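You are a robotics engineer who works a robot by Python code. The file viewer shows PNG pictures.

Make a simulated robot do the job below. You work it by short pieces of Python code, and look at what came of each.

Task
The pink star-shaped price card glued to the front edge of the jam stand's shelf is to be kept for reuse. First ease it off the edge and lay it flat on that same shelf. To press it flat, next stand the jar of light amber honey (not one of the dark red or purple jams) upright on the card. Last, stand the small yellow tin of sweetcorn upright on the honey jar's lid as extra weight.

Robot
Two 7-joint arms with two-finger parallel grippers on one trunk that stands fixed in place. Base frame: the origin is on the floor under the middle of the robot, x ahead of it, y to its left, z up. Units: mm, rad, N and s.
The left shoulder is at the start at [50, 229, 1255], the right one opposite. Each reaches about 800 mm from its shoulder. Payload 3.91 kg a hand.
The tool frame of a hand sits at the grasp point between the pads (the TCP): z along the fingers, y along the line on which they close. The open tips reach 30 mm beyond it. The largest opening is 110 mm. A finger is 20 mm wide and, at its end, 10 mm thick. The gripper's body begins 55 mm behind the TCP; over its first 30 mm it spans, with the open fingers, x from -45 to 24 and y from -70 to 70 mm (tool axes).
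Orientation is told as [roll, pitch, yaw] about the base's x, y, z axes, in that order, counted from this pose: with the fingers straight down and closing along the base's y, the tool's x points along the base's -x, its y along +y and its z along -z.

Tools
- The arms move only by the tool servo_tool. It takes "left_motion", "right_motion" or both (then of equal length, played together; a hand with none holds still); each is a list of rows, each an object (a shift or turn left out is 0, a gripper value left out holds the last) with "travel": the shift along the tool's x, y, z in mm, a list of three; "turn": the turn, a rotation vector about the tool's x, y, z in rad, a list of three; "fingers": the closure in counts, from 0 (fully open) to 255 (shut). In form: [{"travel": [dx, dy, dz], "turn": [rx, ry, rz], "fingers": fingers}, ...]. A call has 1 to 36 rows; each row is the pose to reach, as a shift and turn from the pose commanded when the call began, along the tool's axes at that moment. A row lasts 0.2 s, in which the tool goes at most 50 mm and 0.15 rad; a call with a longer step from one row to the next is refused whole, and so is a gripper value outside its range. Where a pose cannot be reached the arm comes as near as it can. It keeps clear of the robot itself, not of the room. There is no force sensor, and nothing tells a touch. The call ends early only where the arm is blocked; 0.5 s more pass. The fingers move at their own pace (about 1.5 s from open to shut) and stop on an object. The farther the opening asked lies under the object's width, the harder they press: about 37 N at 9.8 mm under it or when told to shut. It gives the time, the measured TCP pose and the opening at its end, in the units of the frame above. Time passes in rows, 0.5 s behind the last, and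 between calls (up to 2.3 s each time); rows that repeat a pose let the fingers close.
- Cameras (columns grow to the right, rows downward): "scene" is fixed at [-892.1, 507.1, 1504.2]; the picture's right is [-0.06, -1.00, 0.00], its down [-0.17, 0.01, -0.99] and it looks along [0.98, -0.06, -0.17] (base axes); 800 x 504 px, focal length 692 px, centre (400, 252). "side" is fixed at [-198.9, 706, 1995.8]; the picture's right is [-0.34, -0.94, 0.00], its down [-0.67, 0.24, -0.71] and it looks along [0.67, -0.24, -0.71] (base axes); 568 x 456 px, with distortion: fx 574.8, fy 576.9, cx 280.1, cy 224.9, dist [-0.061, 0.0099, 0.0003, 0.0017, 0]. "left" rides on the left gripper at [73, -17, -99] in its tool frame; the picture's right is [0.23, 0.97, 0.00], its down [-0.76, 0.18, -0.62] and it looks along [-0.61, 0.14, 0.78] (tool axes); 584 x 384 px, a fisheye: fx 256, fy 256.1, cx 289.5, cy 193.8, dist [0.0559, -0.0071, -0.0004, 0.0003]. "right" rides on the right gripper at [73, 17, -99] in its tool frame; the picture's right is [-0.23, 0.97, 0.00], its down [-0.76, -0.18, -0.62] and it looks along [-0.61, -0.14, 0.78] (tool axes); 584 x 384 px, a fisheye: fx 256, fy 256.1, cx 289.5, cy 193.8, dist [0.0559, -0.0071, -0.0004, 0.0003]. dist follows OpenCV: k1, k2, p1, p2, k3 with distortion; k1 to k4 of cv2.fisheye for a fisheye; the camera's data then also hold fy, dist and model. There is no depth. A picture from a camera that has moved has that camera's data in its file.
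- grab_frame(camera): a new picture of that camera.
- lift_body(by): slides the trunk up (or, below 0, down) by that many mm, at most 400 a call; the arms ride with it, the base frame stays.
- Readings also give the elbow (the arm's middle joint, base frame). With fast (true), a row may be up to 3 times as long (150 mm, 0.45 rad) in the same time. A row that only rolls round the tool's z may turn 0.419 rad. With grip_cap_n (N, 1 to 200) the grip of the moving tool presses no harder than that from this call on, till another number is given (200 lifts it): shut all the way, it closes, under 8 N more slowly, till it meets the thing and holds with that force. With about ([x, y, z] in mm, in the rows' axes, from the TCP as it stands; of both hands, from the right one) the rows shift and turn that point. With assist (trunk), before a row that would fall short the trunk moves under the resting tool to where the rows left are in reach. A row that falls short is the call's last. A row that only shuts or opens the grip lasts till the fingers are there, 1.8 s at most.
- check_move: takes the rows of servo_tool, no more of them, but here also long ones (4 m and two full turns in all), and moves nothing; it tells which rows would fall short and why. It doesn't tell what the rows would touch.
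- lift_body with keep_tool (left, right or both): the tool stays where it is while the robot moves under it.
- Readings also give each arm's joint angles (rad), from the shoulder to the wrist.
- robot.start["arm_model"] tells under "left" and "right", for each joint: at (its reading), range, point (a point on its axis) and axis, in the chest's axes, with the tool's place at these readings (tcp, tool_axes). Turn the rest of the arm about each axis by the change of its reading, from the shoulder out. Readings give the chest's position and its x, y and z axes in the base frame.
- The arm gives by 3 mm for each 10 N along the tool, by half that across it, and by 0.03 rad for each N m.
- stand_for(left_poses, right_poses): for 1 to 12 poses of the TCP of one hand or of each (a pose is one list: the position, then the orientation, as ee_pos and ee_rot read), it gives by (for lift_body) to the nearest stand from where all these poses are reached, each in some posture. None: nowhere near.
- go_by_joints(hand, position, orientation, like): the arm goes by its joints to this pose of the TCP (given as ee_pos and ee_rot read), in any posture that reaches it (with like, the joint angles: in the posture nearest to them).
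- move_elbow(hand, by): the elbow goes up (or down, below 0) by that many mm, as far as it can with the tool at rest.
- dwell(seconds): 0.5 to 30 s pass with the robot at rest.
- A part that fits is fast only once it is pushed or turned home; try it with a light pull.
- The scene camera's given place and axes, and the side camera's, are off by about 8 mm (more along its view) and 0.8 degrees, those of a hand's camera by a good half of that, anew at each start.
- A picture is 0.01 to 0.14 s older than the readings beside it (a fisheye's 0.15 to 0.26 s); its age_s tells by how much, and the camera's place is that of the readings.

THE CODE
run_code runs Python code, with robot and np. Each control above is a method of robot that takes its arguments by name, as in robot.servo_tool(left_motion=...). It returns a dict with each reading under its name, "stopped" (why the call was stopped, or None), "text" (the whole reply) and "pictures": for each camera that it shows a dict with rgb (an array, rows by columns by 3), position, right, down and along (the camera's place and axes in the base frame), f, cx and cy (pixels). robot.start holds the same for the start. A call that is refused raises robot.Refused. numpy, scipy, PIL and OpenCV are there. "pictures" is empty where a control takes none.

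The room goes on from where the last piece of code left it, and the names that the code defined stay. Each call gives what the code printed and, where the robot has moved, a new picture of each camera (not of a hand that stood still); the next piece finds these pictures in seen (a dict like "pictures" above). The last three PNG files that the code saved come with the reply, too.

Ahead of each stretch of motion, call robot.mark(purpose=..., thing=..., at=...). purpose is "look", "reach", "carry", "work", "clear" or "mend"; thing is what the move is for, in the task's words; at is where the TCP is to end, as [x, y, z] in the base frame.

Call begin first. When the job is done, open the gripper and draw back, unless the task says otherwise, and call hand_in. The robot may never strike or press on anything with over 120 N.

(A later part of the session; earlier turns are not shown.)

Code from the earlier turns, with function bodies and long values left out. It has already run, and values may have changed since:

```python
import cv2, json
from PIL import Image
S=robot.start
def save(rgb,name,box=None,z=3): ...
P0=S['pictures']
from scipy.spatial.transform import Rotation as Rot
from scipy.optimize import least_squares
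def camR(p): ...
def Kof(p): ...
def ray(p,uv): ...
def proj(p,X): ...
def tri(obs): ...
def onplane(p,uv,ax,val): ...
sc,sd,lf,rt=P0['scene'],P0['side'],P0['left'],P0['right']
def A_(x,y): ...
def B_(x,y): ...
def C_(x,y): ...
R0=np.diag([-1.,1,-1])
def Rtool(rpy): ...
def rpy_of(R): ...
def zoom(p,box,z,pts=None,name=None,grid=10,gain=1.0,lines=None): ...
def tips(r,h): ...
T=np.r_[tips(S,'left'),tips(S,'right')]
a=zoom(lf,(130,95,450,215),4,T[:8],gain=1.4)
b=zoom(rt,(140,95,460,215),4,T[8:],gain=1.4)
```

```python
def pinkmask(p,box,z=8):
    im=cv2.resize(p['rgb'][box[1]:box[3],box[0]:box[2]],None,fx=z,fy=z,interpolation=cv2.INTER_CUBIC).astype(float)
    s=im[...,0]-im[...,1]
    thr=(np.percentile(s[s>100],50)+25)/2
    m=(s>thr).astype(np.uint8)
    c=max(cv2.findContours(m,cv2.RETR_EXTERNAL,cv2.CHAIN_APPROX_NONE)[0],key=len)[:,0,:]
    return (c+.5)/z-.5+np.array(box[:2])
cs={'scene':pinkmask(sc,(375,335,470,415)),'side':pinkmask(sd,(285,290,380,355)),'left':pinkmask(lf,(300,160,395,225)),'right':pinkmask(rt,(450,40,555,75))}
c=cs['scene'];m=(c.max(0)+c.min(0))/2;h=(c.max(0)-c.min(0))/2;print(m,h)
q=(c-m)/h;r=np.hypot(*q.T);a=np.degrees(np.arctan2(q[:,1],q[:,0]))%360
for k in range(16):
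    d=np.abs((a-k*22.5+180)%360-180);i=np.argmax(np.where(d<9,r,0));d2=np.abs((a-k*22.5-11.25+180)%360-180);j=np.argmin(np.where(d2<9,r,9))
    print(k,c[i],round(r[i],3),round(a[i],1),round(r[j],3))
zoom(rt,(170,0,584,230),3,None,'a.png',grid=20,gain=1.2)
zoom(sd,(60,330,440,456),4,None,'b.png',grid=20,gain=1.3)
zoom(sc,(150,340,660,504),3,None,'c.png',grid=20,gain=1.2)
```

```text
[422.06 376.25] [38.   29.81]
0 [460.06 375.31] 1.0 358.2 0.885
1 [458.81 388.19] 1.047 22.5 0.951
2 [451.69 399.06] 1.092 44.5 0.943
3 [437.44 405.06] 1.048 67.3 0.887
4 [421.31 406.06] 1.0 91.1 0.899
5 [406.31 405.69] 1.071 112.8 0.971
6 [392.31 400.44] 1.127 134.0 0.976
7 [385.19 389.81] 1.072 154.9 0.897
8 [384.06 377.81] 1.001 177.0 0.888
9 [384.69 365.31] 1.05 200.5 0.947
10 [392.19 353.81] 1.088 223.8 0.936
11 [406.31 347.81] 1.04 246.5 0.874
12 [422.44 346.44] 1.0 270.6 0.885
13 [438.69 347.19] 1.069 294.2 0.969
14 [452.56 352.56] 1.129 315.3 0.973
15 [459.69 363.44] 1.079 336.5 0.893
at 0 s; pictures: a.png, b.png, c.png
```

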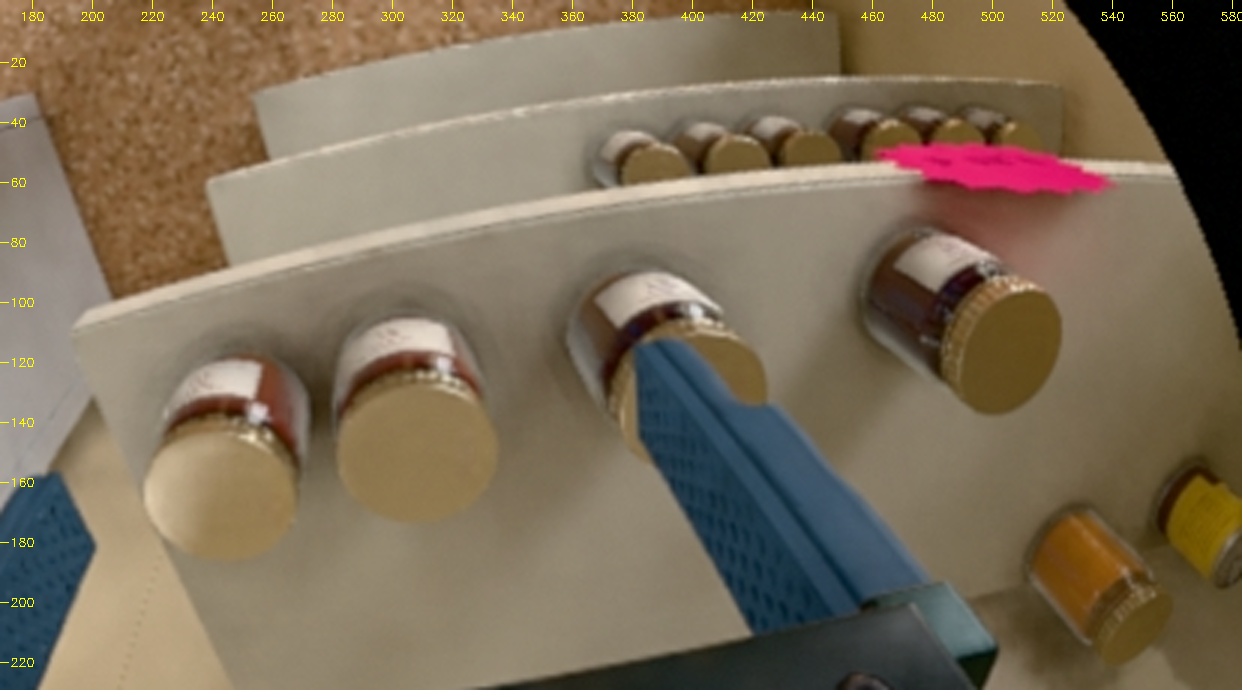

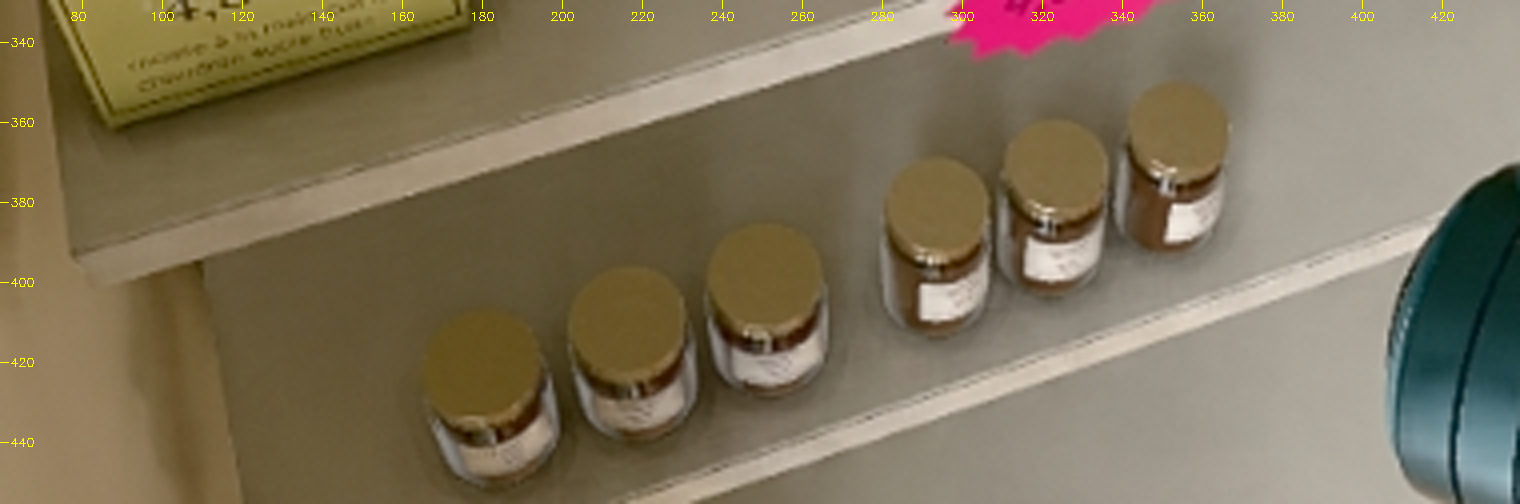

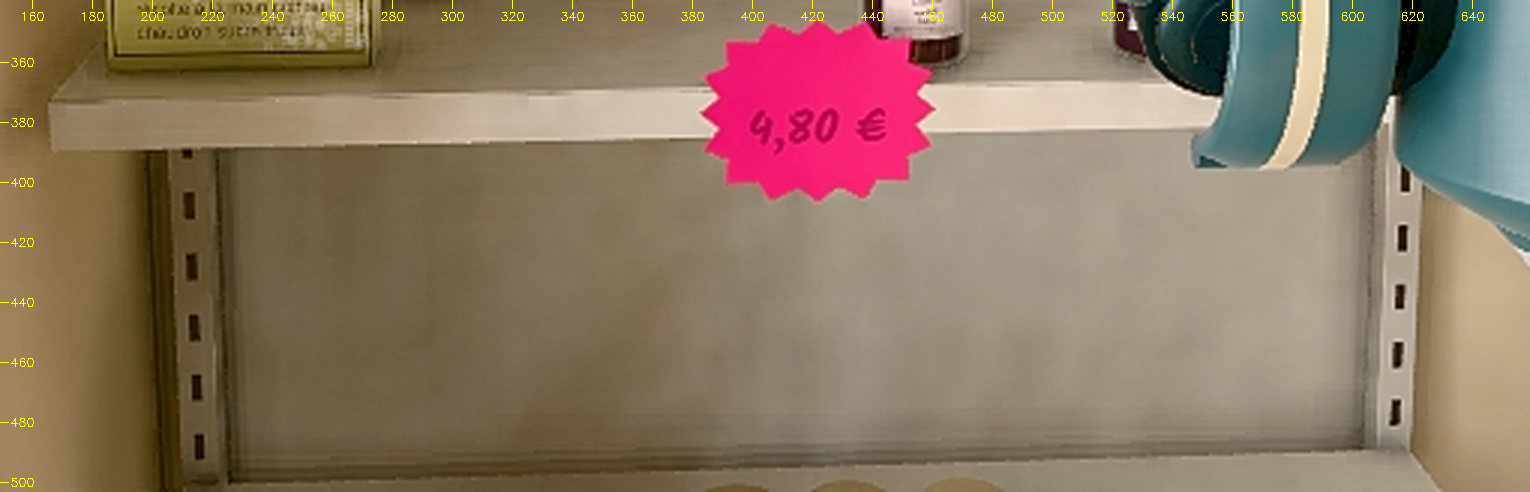

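```python
def Z(o,z): return lambda x,y:(o[0]+x/z-.5,o[1]+y/z-.5)
def corr(p,c):
    q=dict(p);R=camR(p)
    q['position']=np.array(p['position'])+R.T@c[:3]
    R2=Rot.from_rotvec(c[3:6]).as_matrix()@R
    q['right'],q['down'],q['along']=R2
    return q
OBS=[]  # cam, picture, name or fixed xyz, uv, sigma
def ob(cam,p,n,uv,s=.6): OBS.append((cam,p,n,np.array(uv,float),s))
z8s=Z((280,230),8);z8l=Z((270,150),8);z5r=Z((330,20),5);z3r=Z((170,0),3);z4s=Z((60,330),4);z4l=Z((130,95),4);z4r=Z((140,95-120),4);z7=Z((475,160),7);z6=Z((440,130),6)
st=[(697,653),(681,712),(620,785),(517,842),(400,885),(295,913),(192,921),(133,880),(125,830),(138,770),(198,695),(312,630),(432,588),(556,558),(657,556),(704,598)]
lt=[(315,293),(316,237),(367,186),(470,181),(577,201),(680,230),(787,272),(855,345),(882,406),(900,466),(880,530),(778,543),(657,529),(535,498),(398,442),(323,362)]
for k in range(16):
    d=np.abs((a_:=np.degrees(np.arctan2(q[:,1],q[:,0]))%360)-k*22.5+180)%360-180;i=np.argmax(np.where(np.abs(d)<9,r,0))
    ob('scene',sc,f'c{k}',m+(c[i]-m)*1.02);ob('side',sd,f'c{k}',z8s(*st[k]));ob('left',lf,f'c{k}',z8l(*lt[k]))
for k,uv in {10:(1063,207),2:(660,158),14:(735,200),11:(980,224),12:(897,222),13:(815,214)}.items(): ob('right',rt,f'c{k}',z5r(*uv),1.2)
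ob('scene',sc,'jam1',A_(1219,339));ob('side',sd,'jam1',z8s(602,190));ob('right',rt,'jam1',z5r(884,482),1)
ob('scene',sc,'honey',A_(826,238));ob('side',sd,'honey',B_(582,148));ob('right',rt,'honey',z5r(1097,955),1)
ob('scene',sc,'tin',A_(570,282));ob('side',sd,'tin',B_(386,238))
ob('side',sd,'jam3',z6(262,520));ob('right',rt,'jam3',z4r(677,706),1)
for i,(u,v) in enumerate([((1178,128),(625,176)),((1056,165),(728,198)),((937,205),(826,218)),((765,276),(946,242))]):
    ob('side',sd,f'low{i}',z4s(*u));ob('left',lf,f'low{i}',z4l(*v))
ob('scene',sc,'FLt',A_(66,575));ob('side',sd,'FLt',z4s(73,257));ob('left',lf,'FLt',C_(1010,457),1)
ob('scene',sc,'FLb',A_(68,640));ob('side',sd,'FLb',z4s(105,287));ob('left',lf,'FLb',C_(1003,445),1)
ob('left',lf,'FRt',C_(170,302),1);ob('right',rt,'FRt',z3r(73,328),1);ob('left',lf,'FRb',C_(185,286),1);ob('right',rt,'FRb',z3r(88,307),1)
ob('left',lf,'2L',z4l(1248,216),1);ob('right',rt,'2L',z3r(1061,86),1);ob('left',lf,'2R',C_(334,170),1);ob('right',rt,'2R',z3r(206,183),1)
ob('left',lf,'3R',C_(425,89),1);ob('right',rt,'3R',z3r(251,93),1);ob('left',lf,'3L',C_(799,183),1);ob('right',rt,'3L',z3r(839,13),1)
for n,u,v in [('sFR',(494,88),(391,322)),('sFL',(123,90),(65,405)),('sBR',(497,71),(375,261)),('sbR',(497,530),(441,558)),('sbL',(144,536),(175,637))]:
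    ob('scene',sc,n,A_(*u));ob('side',sd,n,B_(*v))
def tipc(r,h,s,x=0,t=5): return np.array(r[h+'_ee_pos'])+Rtool(r[h+'_ee_rot'])@[x,s*(r[h+'_width']/2+t),30]
for h_,s_,off in [('left',-1,(4.4,19.1)),('right',1,(3.1,18.4)),('right',-1,(4.4,18.6))]:
    X=tipc(S,h_,s_);ob('scene',sc,X,proj(sc,X)+off,.8)
for h_,s_,off in [('right',1,(-2.8,-1.9)),('left',1,(-2.3,-.7)),('left',-1,(-2.6,-1.4))]:
    X=tipc(S,h_,s_);ob('side',sd,X,proj(sd,X)+off,1.2)
CAMS=['scene','side','left','right']
def BA(extra=None,verbose=True):
    names=sorted({o[2] for o in OBS if isinstance(o[2],str)})
    X0=[tri([(o[1],o[3]) for o in OBS if isinstance(o[2],str) and o[2]==n])[0] for n in names]
    def un(v): return {c:v[6*i:6*i+6] for i,c in enumerate(CAMS)},dict(zip(names,v[24:].reshape(-1,3)))
    def res(v):
        C,Pn=un(v);o=[];cache={}
        for cam,p,n,uv,s in OBS:
            if id(p) not in cache: cache[id(p)]=corr(p,C[cam])
            o+=list((proj(cache[id(p)],Pn[n] if isinstance(n,str) else n)-uv)/s)
        for c in CAMS:
            k=1 if c in('scene','side') else .6
            o+=list(C[c]/(k*np.array([6,6,10,.012,.012,.012])))
        g=Pn
        o+=[(g['FLt'][2]-g['FRt'][2])/1,(g['FLb'][2]-g['FRb'][2])/1,(g['2L'][2]-g['2R'][2])/2,(g['3L'][2]-g['3R'][2])/2,(g['sbR'][2]-g['FLt'][2])/1.5,(g['sbL'][2]-g['FLt'][2])/1.5,(g['sFR'][2]-g['sFL'][2])/1,(g['jam1'][2]-g['jam3'][2])/1.5]
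        o+=list((g['FLt']-g['FLb'])[:2]/1.5)+list((g['FRt']-g['FRb'])[:2]/1.5)
        o+=[(g['low0'][2]-g[f'low{i}'][2])/1 for i in (1,2,3)]
        e=g['FLt']-g['FRt'];nrm=np.array([e[1],-e[0],0]);nrm/=np.linalg.norm(nrm)
        o+=[((g[f'c{k}']-g['FLt'])@nrm+2)/1.5 for k in range(16)]
        if extra: o+=extra(C,Pn)
        return np.array(o)
    s=least_squares(res,np.r_[np.zeros(24),np.ravel(X0)],loss='soft_l1',x_scale='jac')
    C,Pn=un(s.x);sig=np.sqrt(np.diag(np.linalg.inv(s.jac.T@s.jac)));Cs,Ps=un(sig)
    if verbose:
        for c in CAMS: print(c,C[c][:3],np.degrees(C[c][3:]))
        for n in names: print(n,Pn[n],Ps[n])
        print('rms',np.sqrt(np.mean(s.fun**2)))
        for i,o in enumerate(OBS):
            if np.abs(s.fun[2*i:2*i+2]).max()>2: print('big',o[0],o[2],s.fun[2*i:2*i+2])
    return C,Pn
CAL,PT=BA()
```

```text
scene [-1.63 -1.57  2.26] [-1.42  0.22  0.18]
side [ 3.49 -7.87 -2.62] [ 0.53 -0.01 -0.31]
left [ 1.23  0.44 16.09] [ 0.48  0.16 -0.07]
right [5.48 4.79 4.14] [ 0.04 -0.07 -0.35]
2L [375.22 865.19 678.39] [ 6.99 16.39 18.09]
2R [ 371.61 -123.6   678.33] [ 6.06  7.96 18.04]
3L [313.13 855.39 172.06] [ 8.99 27.31 49.63]
3R [ 306.07 -120.84  172.  ] [ 8.11 12.66 49.62]
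FLb [ 381.32  871.87 1060.35] [4.42 4.81 3.97]
FLt [ 381.42  872.67 1090.92] [4.32 4.74 3.7 ]
FRb [ 376.26 -126.98 1060.47] [3.57 4.86 4.02]
FRt [ 376.97 -126.57 1090.85] [3.39 4.84 3.74]
c0 [ 376.84  317.42 1079.24] [3.13 1.97 2.8 ]
c1 [ 377.62  319.2  1053.81] [3.23 2.03 3.01]
c10 [ 377.41  450.52 1125.57] [3.18 2.32 2.83]
c11 [ 378.75  422.02 1135.5 ] [3.11 2.22 2.67]
c12 [ 378.36  391.53 1137.96] [3.06 2.08 2.6 ]
c13 [ 376.83  360.78 1136.79] [3.07 2.05 2.56]
c14 [ 377.05  332.96 1125.26] [3.04 1.92 2.58]
c15 [ 376.95  318.32 1103.09] [3.1  1.95 2.7 ]
c2 [ 376.67  333.66 1031.5 ] [3.25 2.1  3.07]
c3 [ 376.34  361.47 1019.88] [3.37 2.21 3.19]
c4 [ 376.79  392.81 1017.59] [3.38 2.31 3.32]
c5 [ 377.16  421.9  1019.35] [3.39 2.41 3.25]
c6 [ 376.73  449.82 1030.74] [3.45 2.48 3.24]
c7 [ 378.53  464.46 1053.04] [3.45 2.54 3.24]
c8 [ 378.71  466.43 1076.55] [3.39 2.51 3.03]
c9 [ 378.08  464.36 1101.25] [3.29 2.43 2.91]
honey [ 665.03  518.76 1192.22] [6.13 3.1  4.01]
jam1 [ 440.11  323.93 1185.02] [3.38 2.06 2.74]
jam3 [ 442.64   35.87 1185.23] [3.65 3.1  3.09]
low0 [444.9  283.32 767.38] [5.45 2.96 6.79]
low1 [446.31 363.2  767.43] [5.51 3.02 6.81]
low2 [445.33 440.68 767.5 ] [5.61 3.29 6.81]
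low3 [438.22 549.91 767.09] [5.85 3.91 6.87]
sBR [ 487.5   679.33 1313.34] [4.55 3.46 3.23]
sFL [ 443.91  851.5  1311.08] [4.62 4.49 3.31]
sFR [ 442.67  678.46 1311.06] [4.16 3.54 3.2 ]
sbL [ 439.38  849.39 1091.25] [4.87 4.74 3.95]
sbR [ 440.95  681.39 1091.09] [4.52 3.83 3.75]
tin [ 647.84  662.64 1170.66] [6.53 3.77 4.33]
rms 1.4816369501107685
big right c2 [-3.55 -1.12]
big right c14 [10.97  1.76]
big right c11 [ 6.66 -0.54]
big right c12 [10.93 -0.03]
big right c13 [12.8   0.52]
big right honey [-1.8  -2.43]
big left low3 [ 4.08 -0.13]
big side FLb [-4.4   0.57]
big scene sFR [-2.06  0.14]
at 0 s; pictures: none, as the robot has not moved
```

```python
OBS=[o for o in OBS if not(o[0]=='right' and isinstance(o[2],str) and o[2] in('c14','c11','c12','c13','c2'))]
for h_,p_,zz,L in [('left',lf,z4l,[(-1,10,(233,71)),(-1,-10,(232,203)),(1,10,(1043,249)),(1,-10,(990,355))]),('right',rt,z4r,[(-1,10,(194,729)),(-1,-10,(248,829)),(1,10,(967,556)),(1,-10,(972,677))])]:
    for s_,x_,uv in L: ob(h_,p_,tipc(S,h_,s_,x_,0),zz(*uv),1.5)
CAL,PT=BA()
cam=lambda n,p: corr(p,CAL[n])
card=np.array([PT[f'c{k}'] for k in range(16)])
zoom(cam('right',rt),(440,30,570,150),8,card,'a.png')
```

```text
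scene [-2.23 -3.65  4.81] [-1.35  0.15  0.11]
side [ 3.17 -9.09 -0.81] [ 0.59 -0.08 -0.35]
left [-0.16  2.03 15.67] [0.33 0.01 0.  ]
right [2.47 1.88 9.51] [ 0.21 -0.26 -0.39]
2L [377.37 873.89 667.07] [ 6.91 16.47 18.35]
2R [ 375.46 -127.11  667.11] [ 5.91  7.4  18.29]
3L [316.09 872.36 140.08] [ 9.07 25.8  47.88]
3R [ 310.57 -126.59  140.05] [ 8.21 12.02 47.86]
FLb [ 380.39  870.03 1062.28] [3.48 4.33 3.33]
FLt [ 380.43  870.87 1092.74] [3.33 4.26 3.03]
FRb [ 376.22 -125.62 1062.41] [2.23 2.98 3.4 ]
FRt [ 376.81 -125.17 1092.7 ] [2.04 2.94 3.09]
c0 [ 376.34  317.07 1080.1 ] [2.12 1.42 2.42]
c1 [ 377.08  318.87 1054.7 ] [2.22 1.49 2.66]
c10 [ 377.09  449.75 1125.87] [2.18 1.86 2.31]
c11 [ 377.66  421.64 1136.98] [2.19 1.74 2.22]
c12 [ 377.53  391.19 1139.3 ] [2.13 1.59 2.18]
c13 [ 376.11  360.71 1138.18] [2.15 1.61 2.23]
c14 [ 376.72  332.74 1126.35] [2.07 1.38 2.19]
c15 [ 376.5   317.96 1103.96] [2.11 1.43 2.31]
c2 [ 375.93  333.14 1032.21] [2.24 1.55 2.71]
c3 [ 375.68  361.1  1020.91] [2.34 1.68 2.78]
c4 [ 376.11  392.39 1018.69] [2.35 1.79 2.92]
c5 [ 376.45  421.43 1020.5 ] [2.35 1.92 2.82]
c6 [ 375.98  449.29 1031.95] [2.42 2.   2.79]
c7 [ 377.79  463.9  1054.23] [2.43 2.08 2.81]
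c8 [ 378.    465.86 1077.69] [2.38 2.05 2.58]
c9 [ 377.42  463.76 1102.34] [2.3  1.97 2.45]
honey [ 664.97  517.38 1191.96] [4.39 2.63 3.17]
jam1 [ 441.13  322.3  1183.47] [2.41 1.55 2.13]
jam3 [ 442.65   34.03 1183.51] [2.2  1.46 2.38]
low0 [443.16 283.26 769.7 ] [4.17 2.44 6.13]
low1 [444.55 362.93 769.76] [4.25 2.52 6.15]
low2 [443.55 440.23 769.83] [4.4  2.82 6.15]
low3 [436.5  549.02 769.4 ] [4.63 3.48 6.22]
sBR [ 486.92  677.95 1314.  ] [3.79 3.04 2.66]
sFL [ 443.52  849.71 1311.96] [3.88 4.03 2.66]
sFR [ 442.05  677.23 1311.89] [3.49 3.19 2.57]
sbL [ 438.55  847.65 1092.95] [3.86 4.23 3.25]
sbR [ 439.91  680.15 1092.68] [3.52 3.43 3.1 ]
tin [ 646.64  661.15 1171.49] [5.23 3.3  3.69]
rms 0.6487619748510491
big left low3 [3.88 0.1 ]
big side FLb [-4.26  0.77]
big left FLb [-2.24 -0.46]
big scene sFR [-2.32  0.08]
at 0 s; pictures: a.png
```

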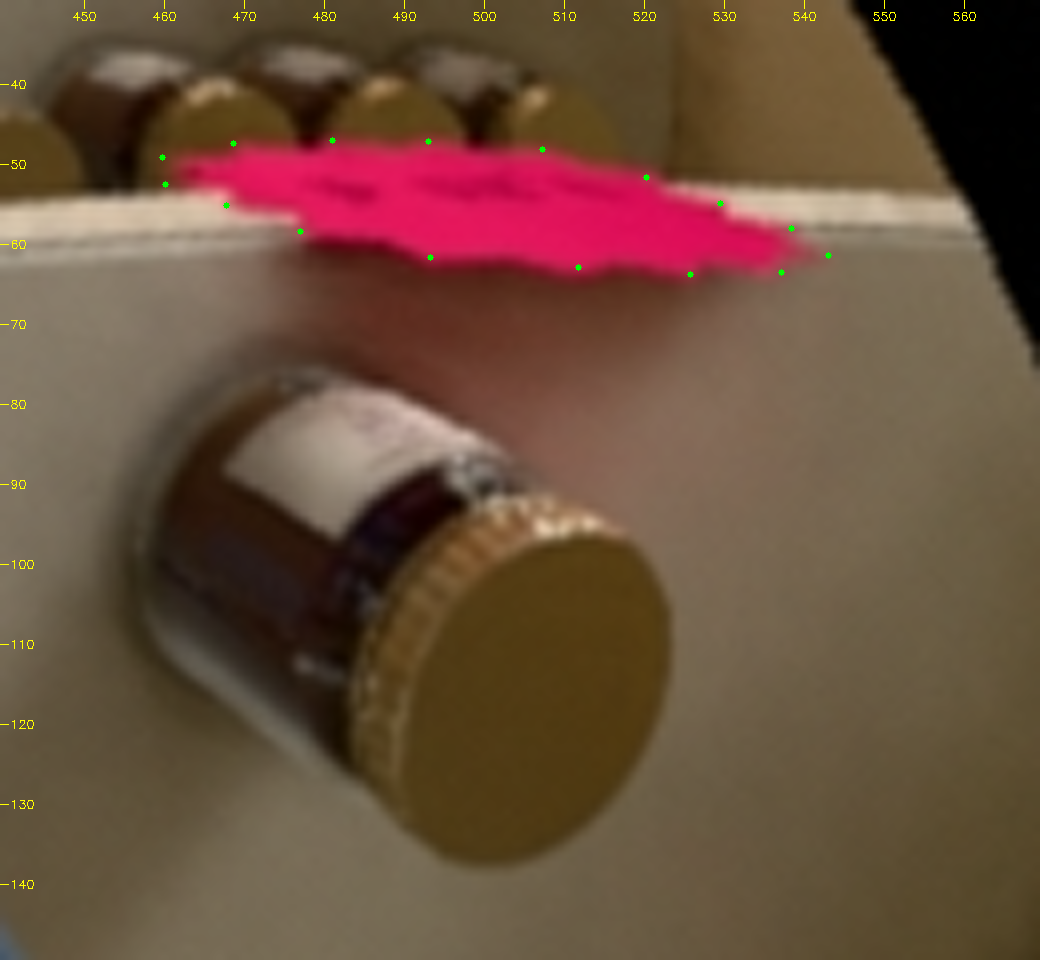

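```python
ZS=1092.7
def circ(c,r,z,n=48): t=np.linspace(0,2*np.pi,n);return np.c_[c[0]+r*np.cos(t),c[1]+r*np.sin(t),np.full(n,z)]
csc,csd,crt=cam('scene',sc),cam('side',sd),cam('right',rt)
print('back edge',onplane(csd,B_(1327,30),2,ZS),onplane(csd,B_(700,182),2,ZS),onplane(csc,A_(1000,386),2,ZS))
H,Tn,J=PT['honey'],PT['tin'],PT['jam1']
L=[circ(H,34,H[2]),circ(H,37,ZS),circ(Tn,35,Tn[2]),circ(Tn,35,ZS)]
a=zoom(csc,(265,275,385,350),8,None,None,lines=L,gain=1.4);b=zoom(csd,(130,175,250,275),8,None,None,lines=L,gain=1.4)
Image.fromarray(np.r_[a,b]).save('a.png')
AM=S['arm_model']['left']
def fk(q,chest,full=False):
    R=np.eye(3);t=np.zeros(3);pts=[]
    for i in range(7):
        p=np.array(AM['point'][i]);ax=np.array(AM['axis'][i]);ax=ax/np.linalg.norm(ax)
        pts.append(R@p+t+chest)
        Ri=Rot.from_rotvec(ax*(q[i]-AM['at'][i])).as_matrix()
        t=t+R@(p-Ri@p);R=R@Ri
    P=R@np.array(AM['tcp'])+t+chest;Rt=R@np.array(AM['tool_axes']).T
    return (P,Rt,np.array(pts)) if full else (P,Rt)
rng=np.array(AM['range'])
def ik(P,R,q0,chest,w=.5):
    def f(q):
        p,r=fk(q,chest);return np.r_[p-P,300*Rot.from_matrix(r@R.T).as_rotvec(),w*(q-q0)]
    s=least_squares(f,np.clip(q0,rng[:,0]+.021,rng[:,1]-.021),bounds=(rng[:,0]+.02,rng[:,1]-.02));return s.x,np.linalg.norm(s.fun[:6])
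def Rfrom(z,y):
    z=np.array(z,float);z/=np.linalg.norm(z);y=np.array(y,float);y-=z*(y@z);y/=np.linalg.norm(y);return np.c_[np.cross(y,z),y,z]
def Rjar(az,th):
    a,t=np.radians([az,th]);return Rfrom([np.cos(a)*np.cos(t),np.sin(a)*np.cos(t),-np.sin(t)],[np.sin(a),-np.cos(a),0])
def Rlay(az,th):
    a,t=np.radians([az,th]);u=np.array([np.cos(a),np.sin(a),0]);up=np.array([0,0,1.]);return Rfrom(u*np.cos(t)-up*np.sin(t),u*np.sin(t)+up*np.cos(t))
CMD={'p':np.array(S['left_ee_pos'],float),'R':R0.copy(),'g':0}
LAST=S
def mkrows(poses,g=None):
    rows=[]
    for i,(p,R) in enumerate(poses):
        d={'travel':[float(v) for v in CMD['R'].T@(p-CMD['p'])],'turn':[float(v) for v in Rot.from_matrix(CMD['R'].T@R).as_rotvec()]}
        if g is not None: d['fingers']=int(round(g[i] if np.ndim(g) else g))
        rows.append(d)
    return rows
def cnt(w): return int(round(255*(1-w/110)))
def sm(n):
    t=np.arange(1,n+1)/n;return t*t*(3-2*t)
def trap(n,a=.25):
    t=np.linspace(0,1,2001);v=np.minimum(1,np.minimum(t,1-t)/a);v=v*v*(3-2*v);s=np.cumsum(v);s/=s[-1];return np.interp(np.arange(1,n+1)/n,t,s)
def bez(P,s):
    P=[np.array(p,float) for p in P]
    while len(P)>1: P=[(1-s)*a+s*b for a,b in zip(P[:-1],P[1:])]
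    return P[0]
def slerp(Ra,Rb,s): return Ra@Rot.from_rotvec(s*Rot.from_matrix(Ra.T@Rb).as_rotvec()).as_matrix()
def steps(poses):
    pp=[(CMD['p'],CMD['R'])]+list(poses)
    return round(max(np.linalg.norm(b[0]-a[0]) for a,b in zip(pp,pp[1:])),1),round(max(Rot.from_matrix(a[1].T@b[1]).magnitude() for a,b in zip(pp,pp[1:])),3),len(poses)
def go(poses,g=None,**k):
    global LAST
    r=robot.servo_tool(left_motion=mkrows(poses,g),**k);LAST=r
    if r['stopped'] is None: CMD['p'],CMD['R']=np.array(poses[-1][0],float),poses[-1][1]
    print(r['text']);print('err',np.array(r['left_ee_pos'])-poses[-1][0],Rot.from_matrix(Rtool(r['left_ee_rot'])@poses[-1][1].T).as_rotvec()*1000)
    return r
Rg=Rtool([0,0,np.pi/2])
pre=np.array([377,391.5,1195.])
poses=[(bez([CMD['p'],[300,330,1366],[377,391.5,1300],pre],s),slerp(CMD['R'],Rg,min(1,s/.95))) for s in trap(16)]
print(steps(poses));print(robot.check_move(left_motion=mkrows(poses)))
ch=np.array(S['chest position']);qq=np.array(S['left_joint angles'])
for nm,P,R in [('pre',pre,Rg),('grasp',[377,391.5,1142],Rg),('mid',[380,430,1260],Rtool([0,0,np.pi])),('lay',[490,470,1125],Rlay(-30,45)),('honey',[665,517,1150],Rjar(22,40)),('tin',[647,661,1140],Rjar(33,35)),('top',[530,440,1245],Rjar(25,35))]:
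    qq,e=ik(np.array(P,float),R,qq,ch);print(nm,qq,round(e,1),fk(qq,ch,True)[2][[3,5]].ravel())
```

```text
back edge [ 695.1  -128.82 1092.7 ] [ 702.44  421.26 1092.7 ] [ 706.77  415.39 1092.7 ]
(np.float64(34.4), 0.138, 16)
{'stopped': None, 'text': 'every row is in reach', 'every row is in reach': '', 'pictures': {}}
pre [-0.11  2.45 -0.06  1.9  -0.75  1.17 -1.4 ] 0.0 [  96.48  427.32 1487.36  376.96  391.52 1385.  ]
grasp [-0.2   2.42 -0.1   1.96 -0.82  1.02 -1.35] 0.0 [ 116.57  434.48 1476.15  376.96  391.52 1332.  ]
mid [-0.06  2.55 -0.15  1.7  -0.6   1.32 -0.05] 0.0 [  85.86  404.14 1506.98  379.99  429.94 1450.  ]
lay [-0.24  2.07 -0.24  1.63 -0.22  0.56  0.38] 0.0 [ 104.67  502.14 1389.15  373.69  537.14 1259.4 ]
honey [-0.89  2.55  0.08  1.15 -1.09  0.26  0.71] 0.0 [ 264.71  400.49 1399.33  530.07  462.41 1272.12]
tin [-1.12  2.35  0.26  0.76 -1.    0.3   0.48] 0.0 [ 258.63  445.64 1332.01  516.5   576.17 1248.97]
top [-0.25  2.2   0.19  1.93 -2.02  0.82  1.39] 0.0 [ 116.1   475.9  1428.93  388.97  374.15 1353.96]
at 0 s; pictures: scene, side, a.png
```

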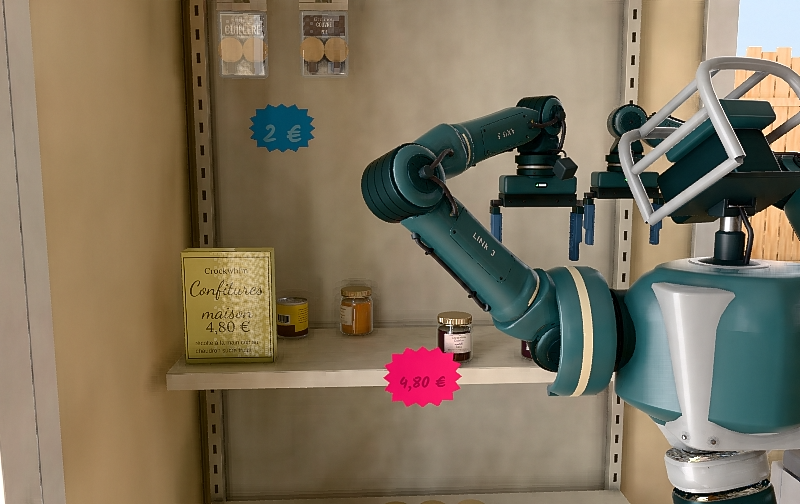

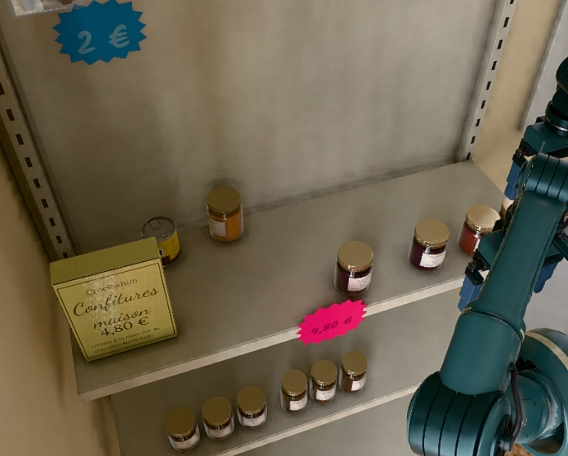

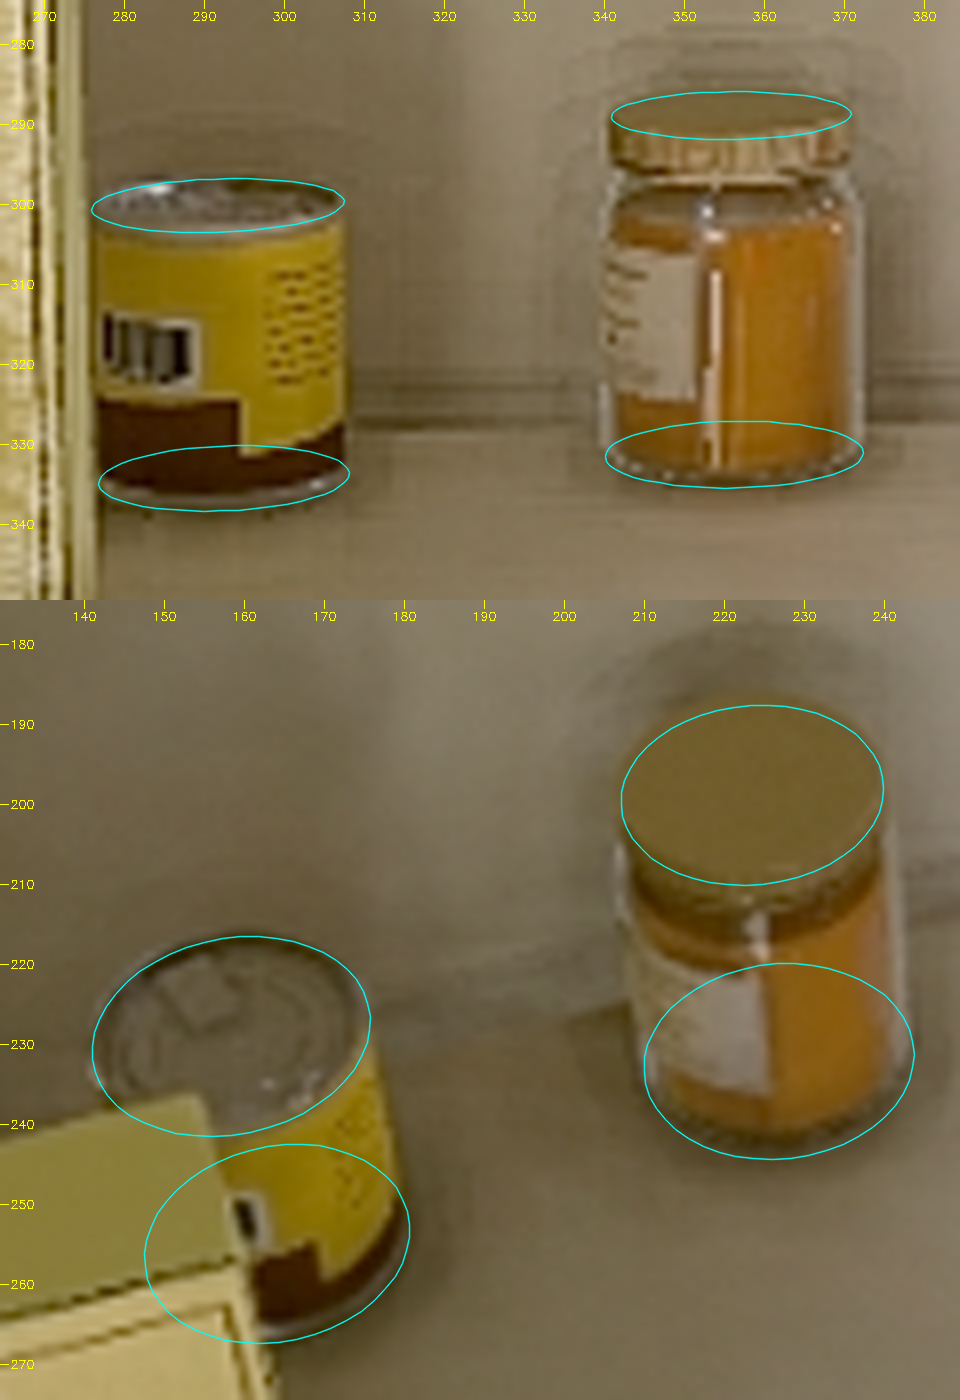

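```python
robot.mark(purpose='reach',thing='pink star-shaped price card',at=[377,391.5,1142])
r1=go(poses,np.linspace(0,cnt(36),len(poses)))
P1=r1['pictures'];print(P1.keys())
```

```text
time_s: 3.6
left_ee_pos: [375.7, 390.6, 1194.9]
left_ee_rot: [0.003, 0.002, 1.565]
left_width: 35.9
left_joint angles: [-0.117, 2.311, 0.044, 1.902, -0.88, 1.271, -1.292]
left_elbow: [96.1, 460.2, 1461.7]
right_ee_pos: [351.8, 26.5, 1365.5]
right_ee_rot: [0.0, 0.0, 0.0]
right_width: 109.9
right_joint angles: [2.248, 0.129, -1.424, 1.379, 2.217, -1.883, 1.408]
right_elbow: [289.1, -248.0, 1453.8]
left joints allow a turn about the tool's z of: [1.92, -4.363]
trunk travel left (down, up): [-475.0, 28.0]
chest position: [0.2, 0.7, 1256.5]
chest axes: [[1.0, 0.0, 0.0], [0.0, 1.0, 0.0001], [0.0, -0.0001, 1.0]]
err [-1.3 -0.9 -0.1] [-1.99  3.01 -5.8 ]
dict_keys([])
at 4 s; pictures: scene, left, side
```

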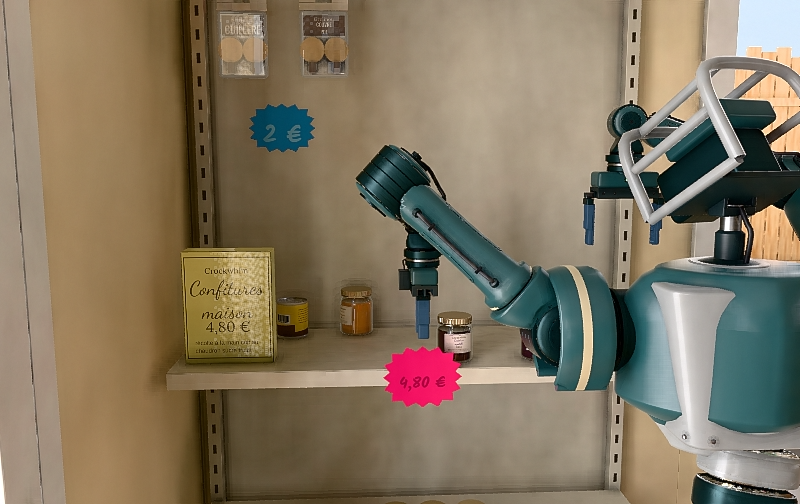

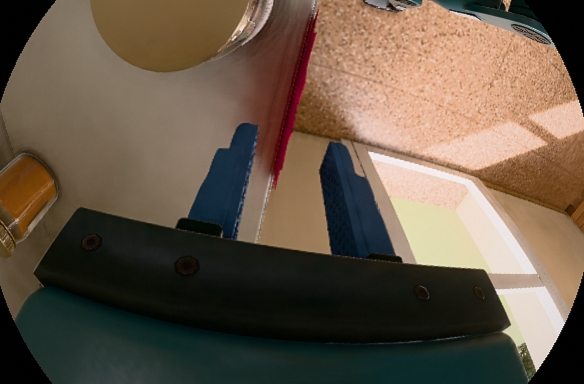

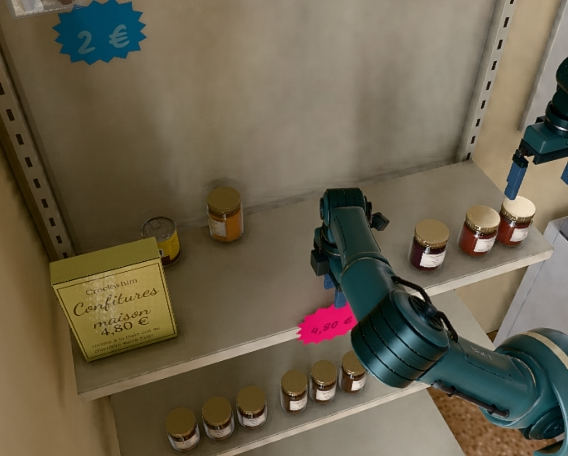

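```python
P1=dict(seen);P1['right']=robot.grab_frame(camera='right')['pictures']['right']
print({k:v for k,v in P1['left'].items() if k!='rgb'})
T=tips(r1,'left')
zoom(cam('left',P1['left']),(200,0,380,250),5,np.r_[T,card],'a.png',gain=1.6,lines=[np.linspace(PT['FRt'],PT['FLt'],80),circ(J,34.5,J[2])])
a=zoom(cam('scene',P1['scene']),(380,280,480,380),7,np.r_[T,card],None,gain=1.3);b=zoom(cam('right',P1['right']),(484,30,584,130),7,np.r_[T,card],None,gain=1.3)
Image.fromarray(np.concatenate([a,b],1)).save('b.png')
zoom(cam('left',P1['left']),(0,0,300,290),4,None,'c.png',gain=1.5,lines=[circ(J,34.5,J[2]),circ(H,34.5,H[2]),circ(H,37.5,ZS)])
```

```text
{'position': array([ 393. ,  318.4, 1293.8]), 'right': array([-0.97, -0.22,  0.  ]), 'down': array([-0.17,  0.76,  0.62]), 'along': array([-0.14,  0.61, -0.78]), 'f': 256.0, 'cx': 289.5, 'cy': 193.8, 'fy': 256.1, 'dist': array([ 0.06, -0.01, -0.  ,  0.  ]), 'model': 'fisheye', 'age_s': 0.23}
at 4 s; pictures: a.png, b.png, c.png
```

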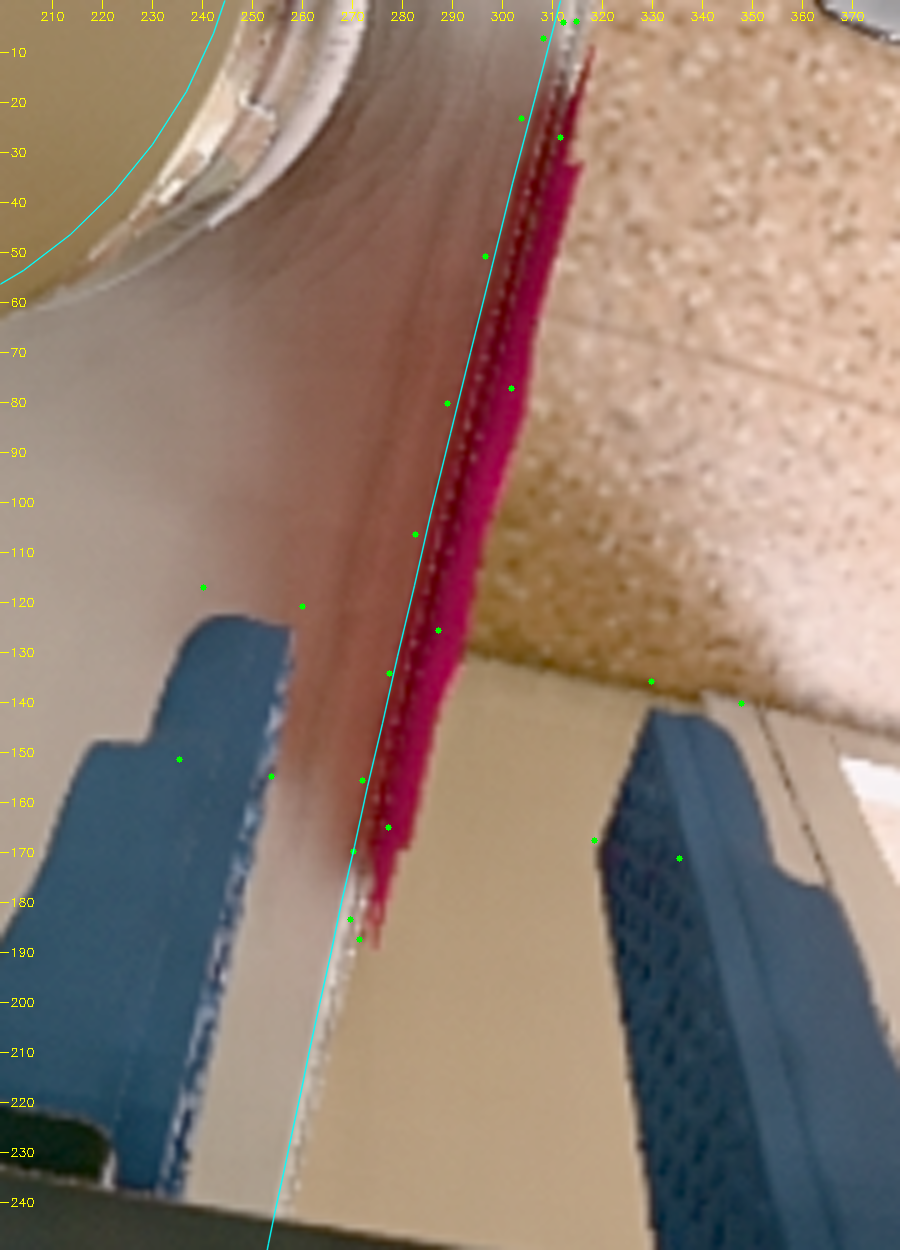

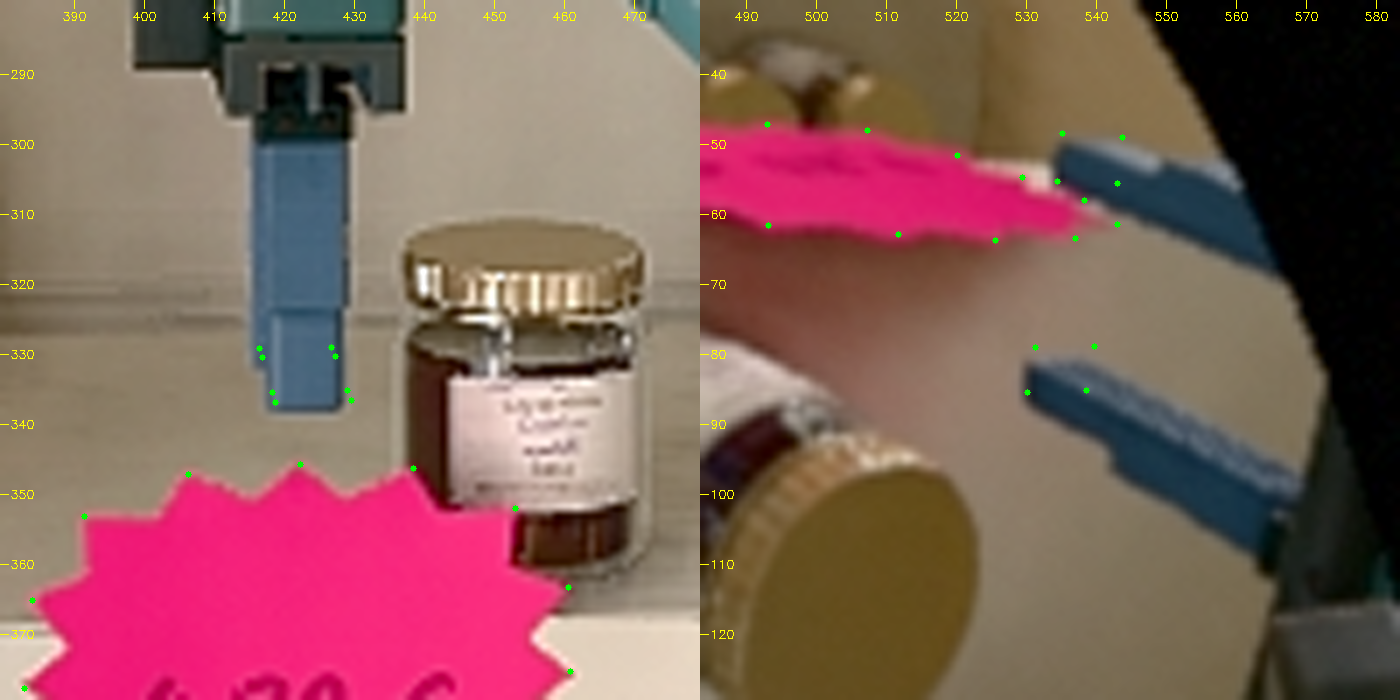

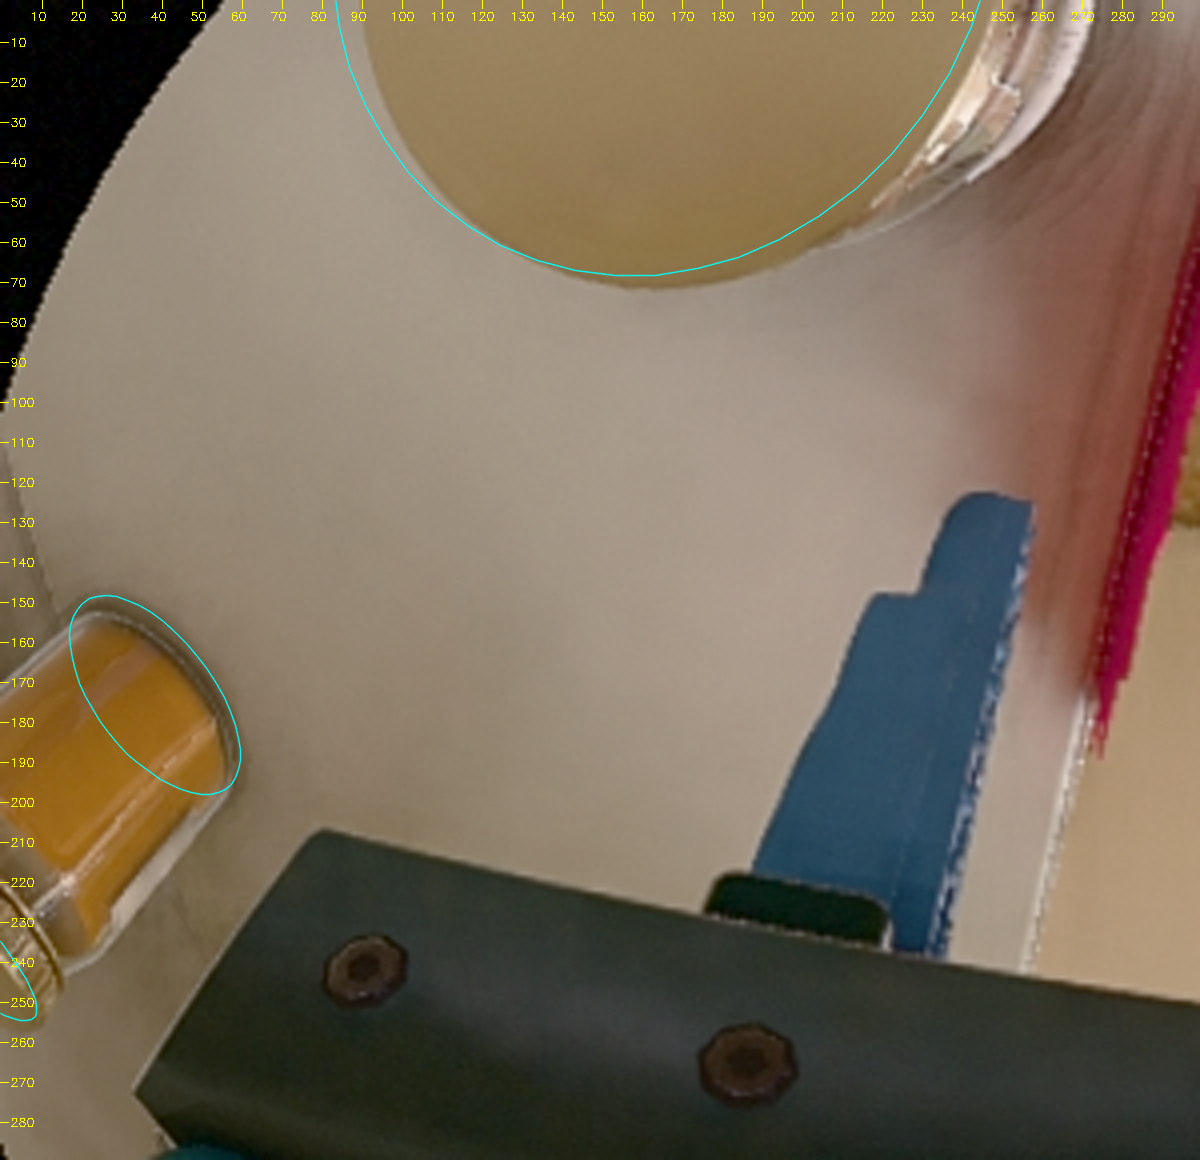

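```python
z5=Z((200,0),5);l1=P1['left']
for n,uv in {'c10':(378,948),'c11':(410,848),'c12':(466,650),'c13':(528,400),'c14':(581,165),'c15':(594,45)}.items(): ob('left',l1,n,z5(*uv),1.2)
for s_,x_,uv in [(-1,10,(293,627)),(1,10,(651,707)),(1,-10,(598,852))]: ob('left',l1,tipc(r1,'left',s_,x_,0),z5(*uv),1.5)
X=tipc(r1,'left',1);ob('scene',P1['scene'],X,proj(cam('scene',P1['scene']),X)+[-1,1.2],.6)
X=tipc(r1,'left',1);ob('right',P1['right'],X,proj(cam('right',P1['right']),X)+[-.7,1.0],.8)
X=tipc(r1,'left',-1);ob('right',P1['right'],X,proj(cam('right',P1['right']),X)+[-.7,1.3],.8)
z4=Z((0,0),4)
RIM=[] # cam, pic, name, zname(None: own z), radius, uv
for uv in [(362,10),(385,100),(440,190),(520,255),(650,290),(760,270),(868,210),(930,140),(985,30)]: RIM.append(('left',l1,'jam1',None,34.5,z4(*uv)))
for uv in [(105,612),(160,635),(205,685),(232,745)]: RIM.append(('left',l1,'honey','FLt',36.5,z4(*uv)))
EDGE=[('left',l1,z5(*uv)) for uv in [(287,1200),(320,1050),(352,900),(556,40)]]
def extra(C,g):
    o=[]
    for cn,p,n,zn,rad,uv in RIM:
        pc=corr(p,C[cn]);X=onplane(pc,uv,2,g[zn or n][2]);d=np.linalg.norm(X-pc['position'])
        o.append((np.linalg.norm((X-g[n])[:2])-rad)/max(.7,d/256*1.2))
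    for cn,p,uv in EDGE:
        pc=corr(p,C[cn]);X=onplane(pc,uv,2,g['FLt'][2]);e=g['FLt']-g['FRt'];nr=np.array([e[1],-e[0],0]);nr/=np.linalg.norm(nr)
        o.append((X-g['FLt'])@nr/1.5)
    return o
CAL,PT=BA(extra)
card=np.array([PT[f'c{k}'] for k in range(16)])
def blobc(p,box,f):
    im=p['rgb'][box[1]:box[3],box[0]:box[2]].astype(float);m=f(im).astype(np.uint8)
    c=max(cv2.findContours(m,cv2.RETR_EXTERNAL,cv2.CHAIN_APPROX_NONE)[0],key=len);M=cv2.moments(c);return np.array([M['m10']/M['m00']+box[0],M['m01']/M['m00']+box[1]])
bl=lambda im:im[...,2]-im[...,0]>25
print('blue star',tri([(cam('scene',sc),blobc(sc,(240,95,325,160),bl)),(cam('side',sd),blobc(sd,(45,0,155,72),bl))]))
```

```text
scene [-0.32 -6.53  6.31] [-1.25  0.21 -0.01]
side [  5.52 -10.81   0.55] [ 0.75  0.   -0.33]
left [-0.54  1.45 14.28] [ 0.29 -0.16 -0.  ]
right [2.05 2.31 9.68] [-0.05 -0.4  -0.34]
2L [372.73 873.59 670.8 ] [ 4.77 14.22 15.21]
2R [ 372.52 -124.24  670.81] [ 4.89  5.56 15.16]
3L [309.56 869.1  152.6 ] [ 6.17 22.08 39.09]
3R [ 306.06 -121.51  152.56] [ 6.63  8.86 39.08]
FLb [ 377.34  868.83 1064.93] [1.95 2.42 2.31]
FLt [ 377.44  869.59 1095.83] [1.6  2.24 1.9 ]
FRb [ 374.24 -123.33 1064.98] [1.85 1.93 2.44]
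FRt [ 375.   -122.81 1095.57] [1.65 1.87 2.1 ]
c0 [ 374.01  317.56 1081.5 ] [1.19 0.9  1.7 ]
c1 [ 374.72  319.4  1056.17] [1.3  0.94 1.89]
c10 [ 374.44  449.53 1127.31] [0.81 1.   1.45]
c11 [ 374.68  421.86 1138.97] [0.74 0.93 1.38]
c12 [ 374.44  391.2  1141.17] [0.75 0.83 1.39]
c13 [ 374.17  360.44 1139.11] [0.67 0.79 1.38]
c14 [ 374.13  333.46 1127.91] [0.68 0.73 1.41]
c15 [ 373.98  318.72 1105.44] [0.74 0.74 1.5 ]
c2 [ 373.52  333.68 1033.79] [1.27 0.93 1.89]
c3 [ 373.2   361.58 1022.61] [1.37 0.99 1.93]
c4 [ 373.58  392.8  1020.46] [1.31 1.02 2.09]
c5 [ 373.86  421.75 1022.36] [1.23 1.09 1.93]
c6 [ 373.35  449.51 1033.87] [1.33 1.09 1.94]
c7 [ 375.16  464.04 1056.09] [1.31 1.19 2.02]
c8 [ 375.37  465.95 1079.52] [1.28 1.18 1.8 ]
c9 [ 374.84  463.79 1104.08] [1.19 1.1  1.74]
honey [ 663.71  517.69 1192.2 ] [2.27 1.7  2.42]
jam1 [ 439.8   322.42 1182.29] [0.86 0.79 1.36]
jam3 [ 441.98   34.38 1182.47] [1.75 1.23 1.82]
low0 [439.84 284.58 772.32] [2.99 1.69 4.79]
low1 [441.19 363.97 772.38] [2.95 1.64 4.81]
low2 [440.14 441.   772.46] [3.04 1.82 4.82]
low3 [433.1  549.39 772.03] [3.18 2.32 4.9 ]
sBR [ 483.84  676.97 1315.51] [2.78 1.85 2.  ]
sFL [ 440.43  848.04 1313.84] [2.82 2.35 1.87]
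sFR [ 438.93  676.28 1313.67] [2.62 2.23 1.81]
sbL [ 434.77  846.33 1095.92] [2.42 2.4  2.21]
sbR [ 436.19  679.5  1095.44] [2.25 2.24 2.12]
tin [ 642.53  660.66 1173.25] [3.66 2.05 2.94]
rms 0.7076729511254423
big scene jam1 [0.07 2.15]
big left low3 [3.73 0.06]
big side FLb [-4.39  0.67]
big left FLb [-2.44 -0.37]
big scene sFR [-2.52 -0.04]
big left [ 181.41  178.24 1336.36] [0.05 2.21]
big left [ 357.6   380.64 1164.97] [-0.36 -2.18]
blue star (array([ 737.89,  682.22, 1556.21]), [array([ 0.4, -0.1]), array([-0.6,  0.2])])
at 4 s; pictures: none, as the robot has not moved
```

```python
gp=np.array([375.7,391.8,1145.])
p0=CMD['p'].copy()
poses=[(p0+(gp-p0)*s,Rg) for s in sm(5)]+[(gp,Rg)]
g=list(np.linspace(cnt(34),cnt(20),5))+[255]
r2=go(poses,g)
```

```text
time_s: 5.7
left_ee_pos: [375.9, 390.0, 1144.0]
left_ee_rot: [-0.002, 0.003, 1.568]
left_width: 0.0
left_joint angles: [-0.188, 2.272, 0.003, 1.967, -0.97, 1.141, -1.243]
left_elbow: [104.8, 465.3, 1449.9]
right_ee_pos: [351.7, 26.5, 1365.5]
right_ee_rot: [0.0, 0.0, 0.0]
right_width: 109.9
right_joint angles: [2.248, 0.129, -1.424, 1.379, 2.217, -1.883, 1.408]
right_elbow: [289.1, -248.0, 1453.8]
left joints allow a turn about the tool's z of: [1.92, -4.363]
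trunk travel left (down, up): [-475.0, 28.0]
chest position: [0.1, 0.8, 1256.5]
chest axes: [[1.0, 0.0, 0.0001], [0.0, 1.0, 0.0], [-0.0001, 0.0, 1.0]]
err [ 0.2 -1.8 -1. ] [-3.   -2.   -2.79]
at 6 s; pictures: scene, left, side
```

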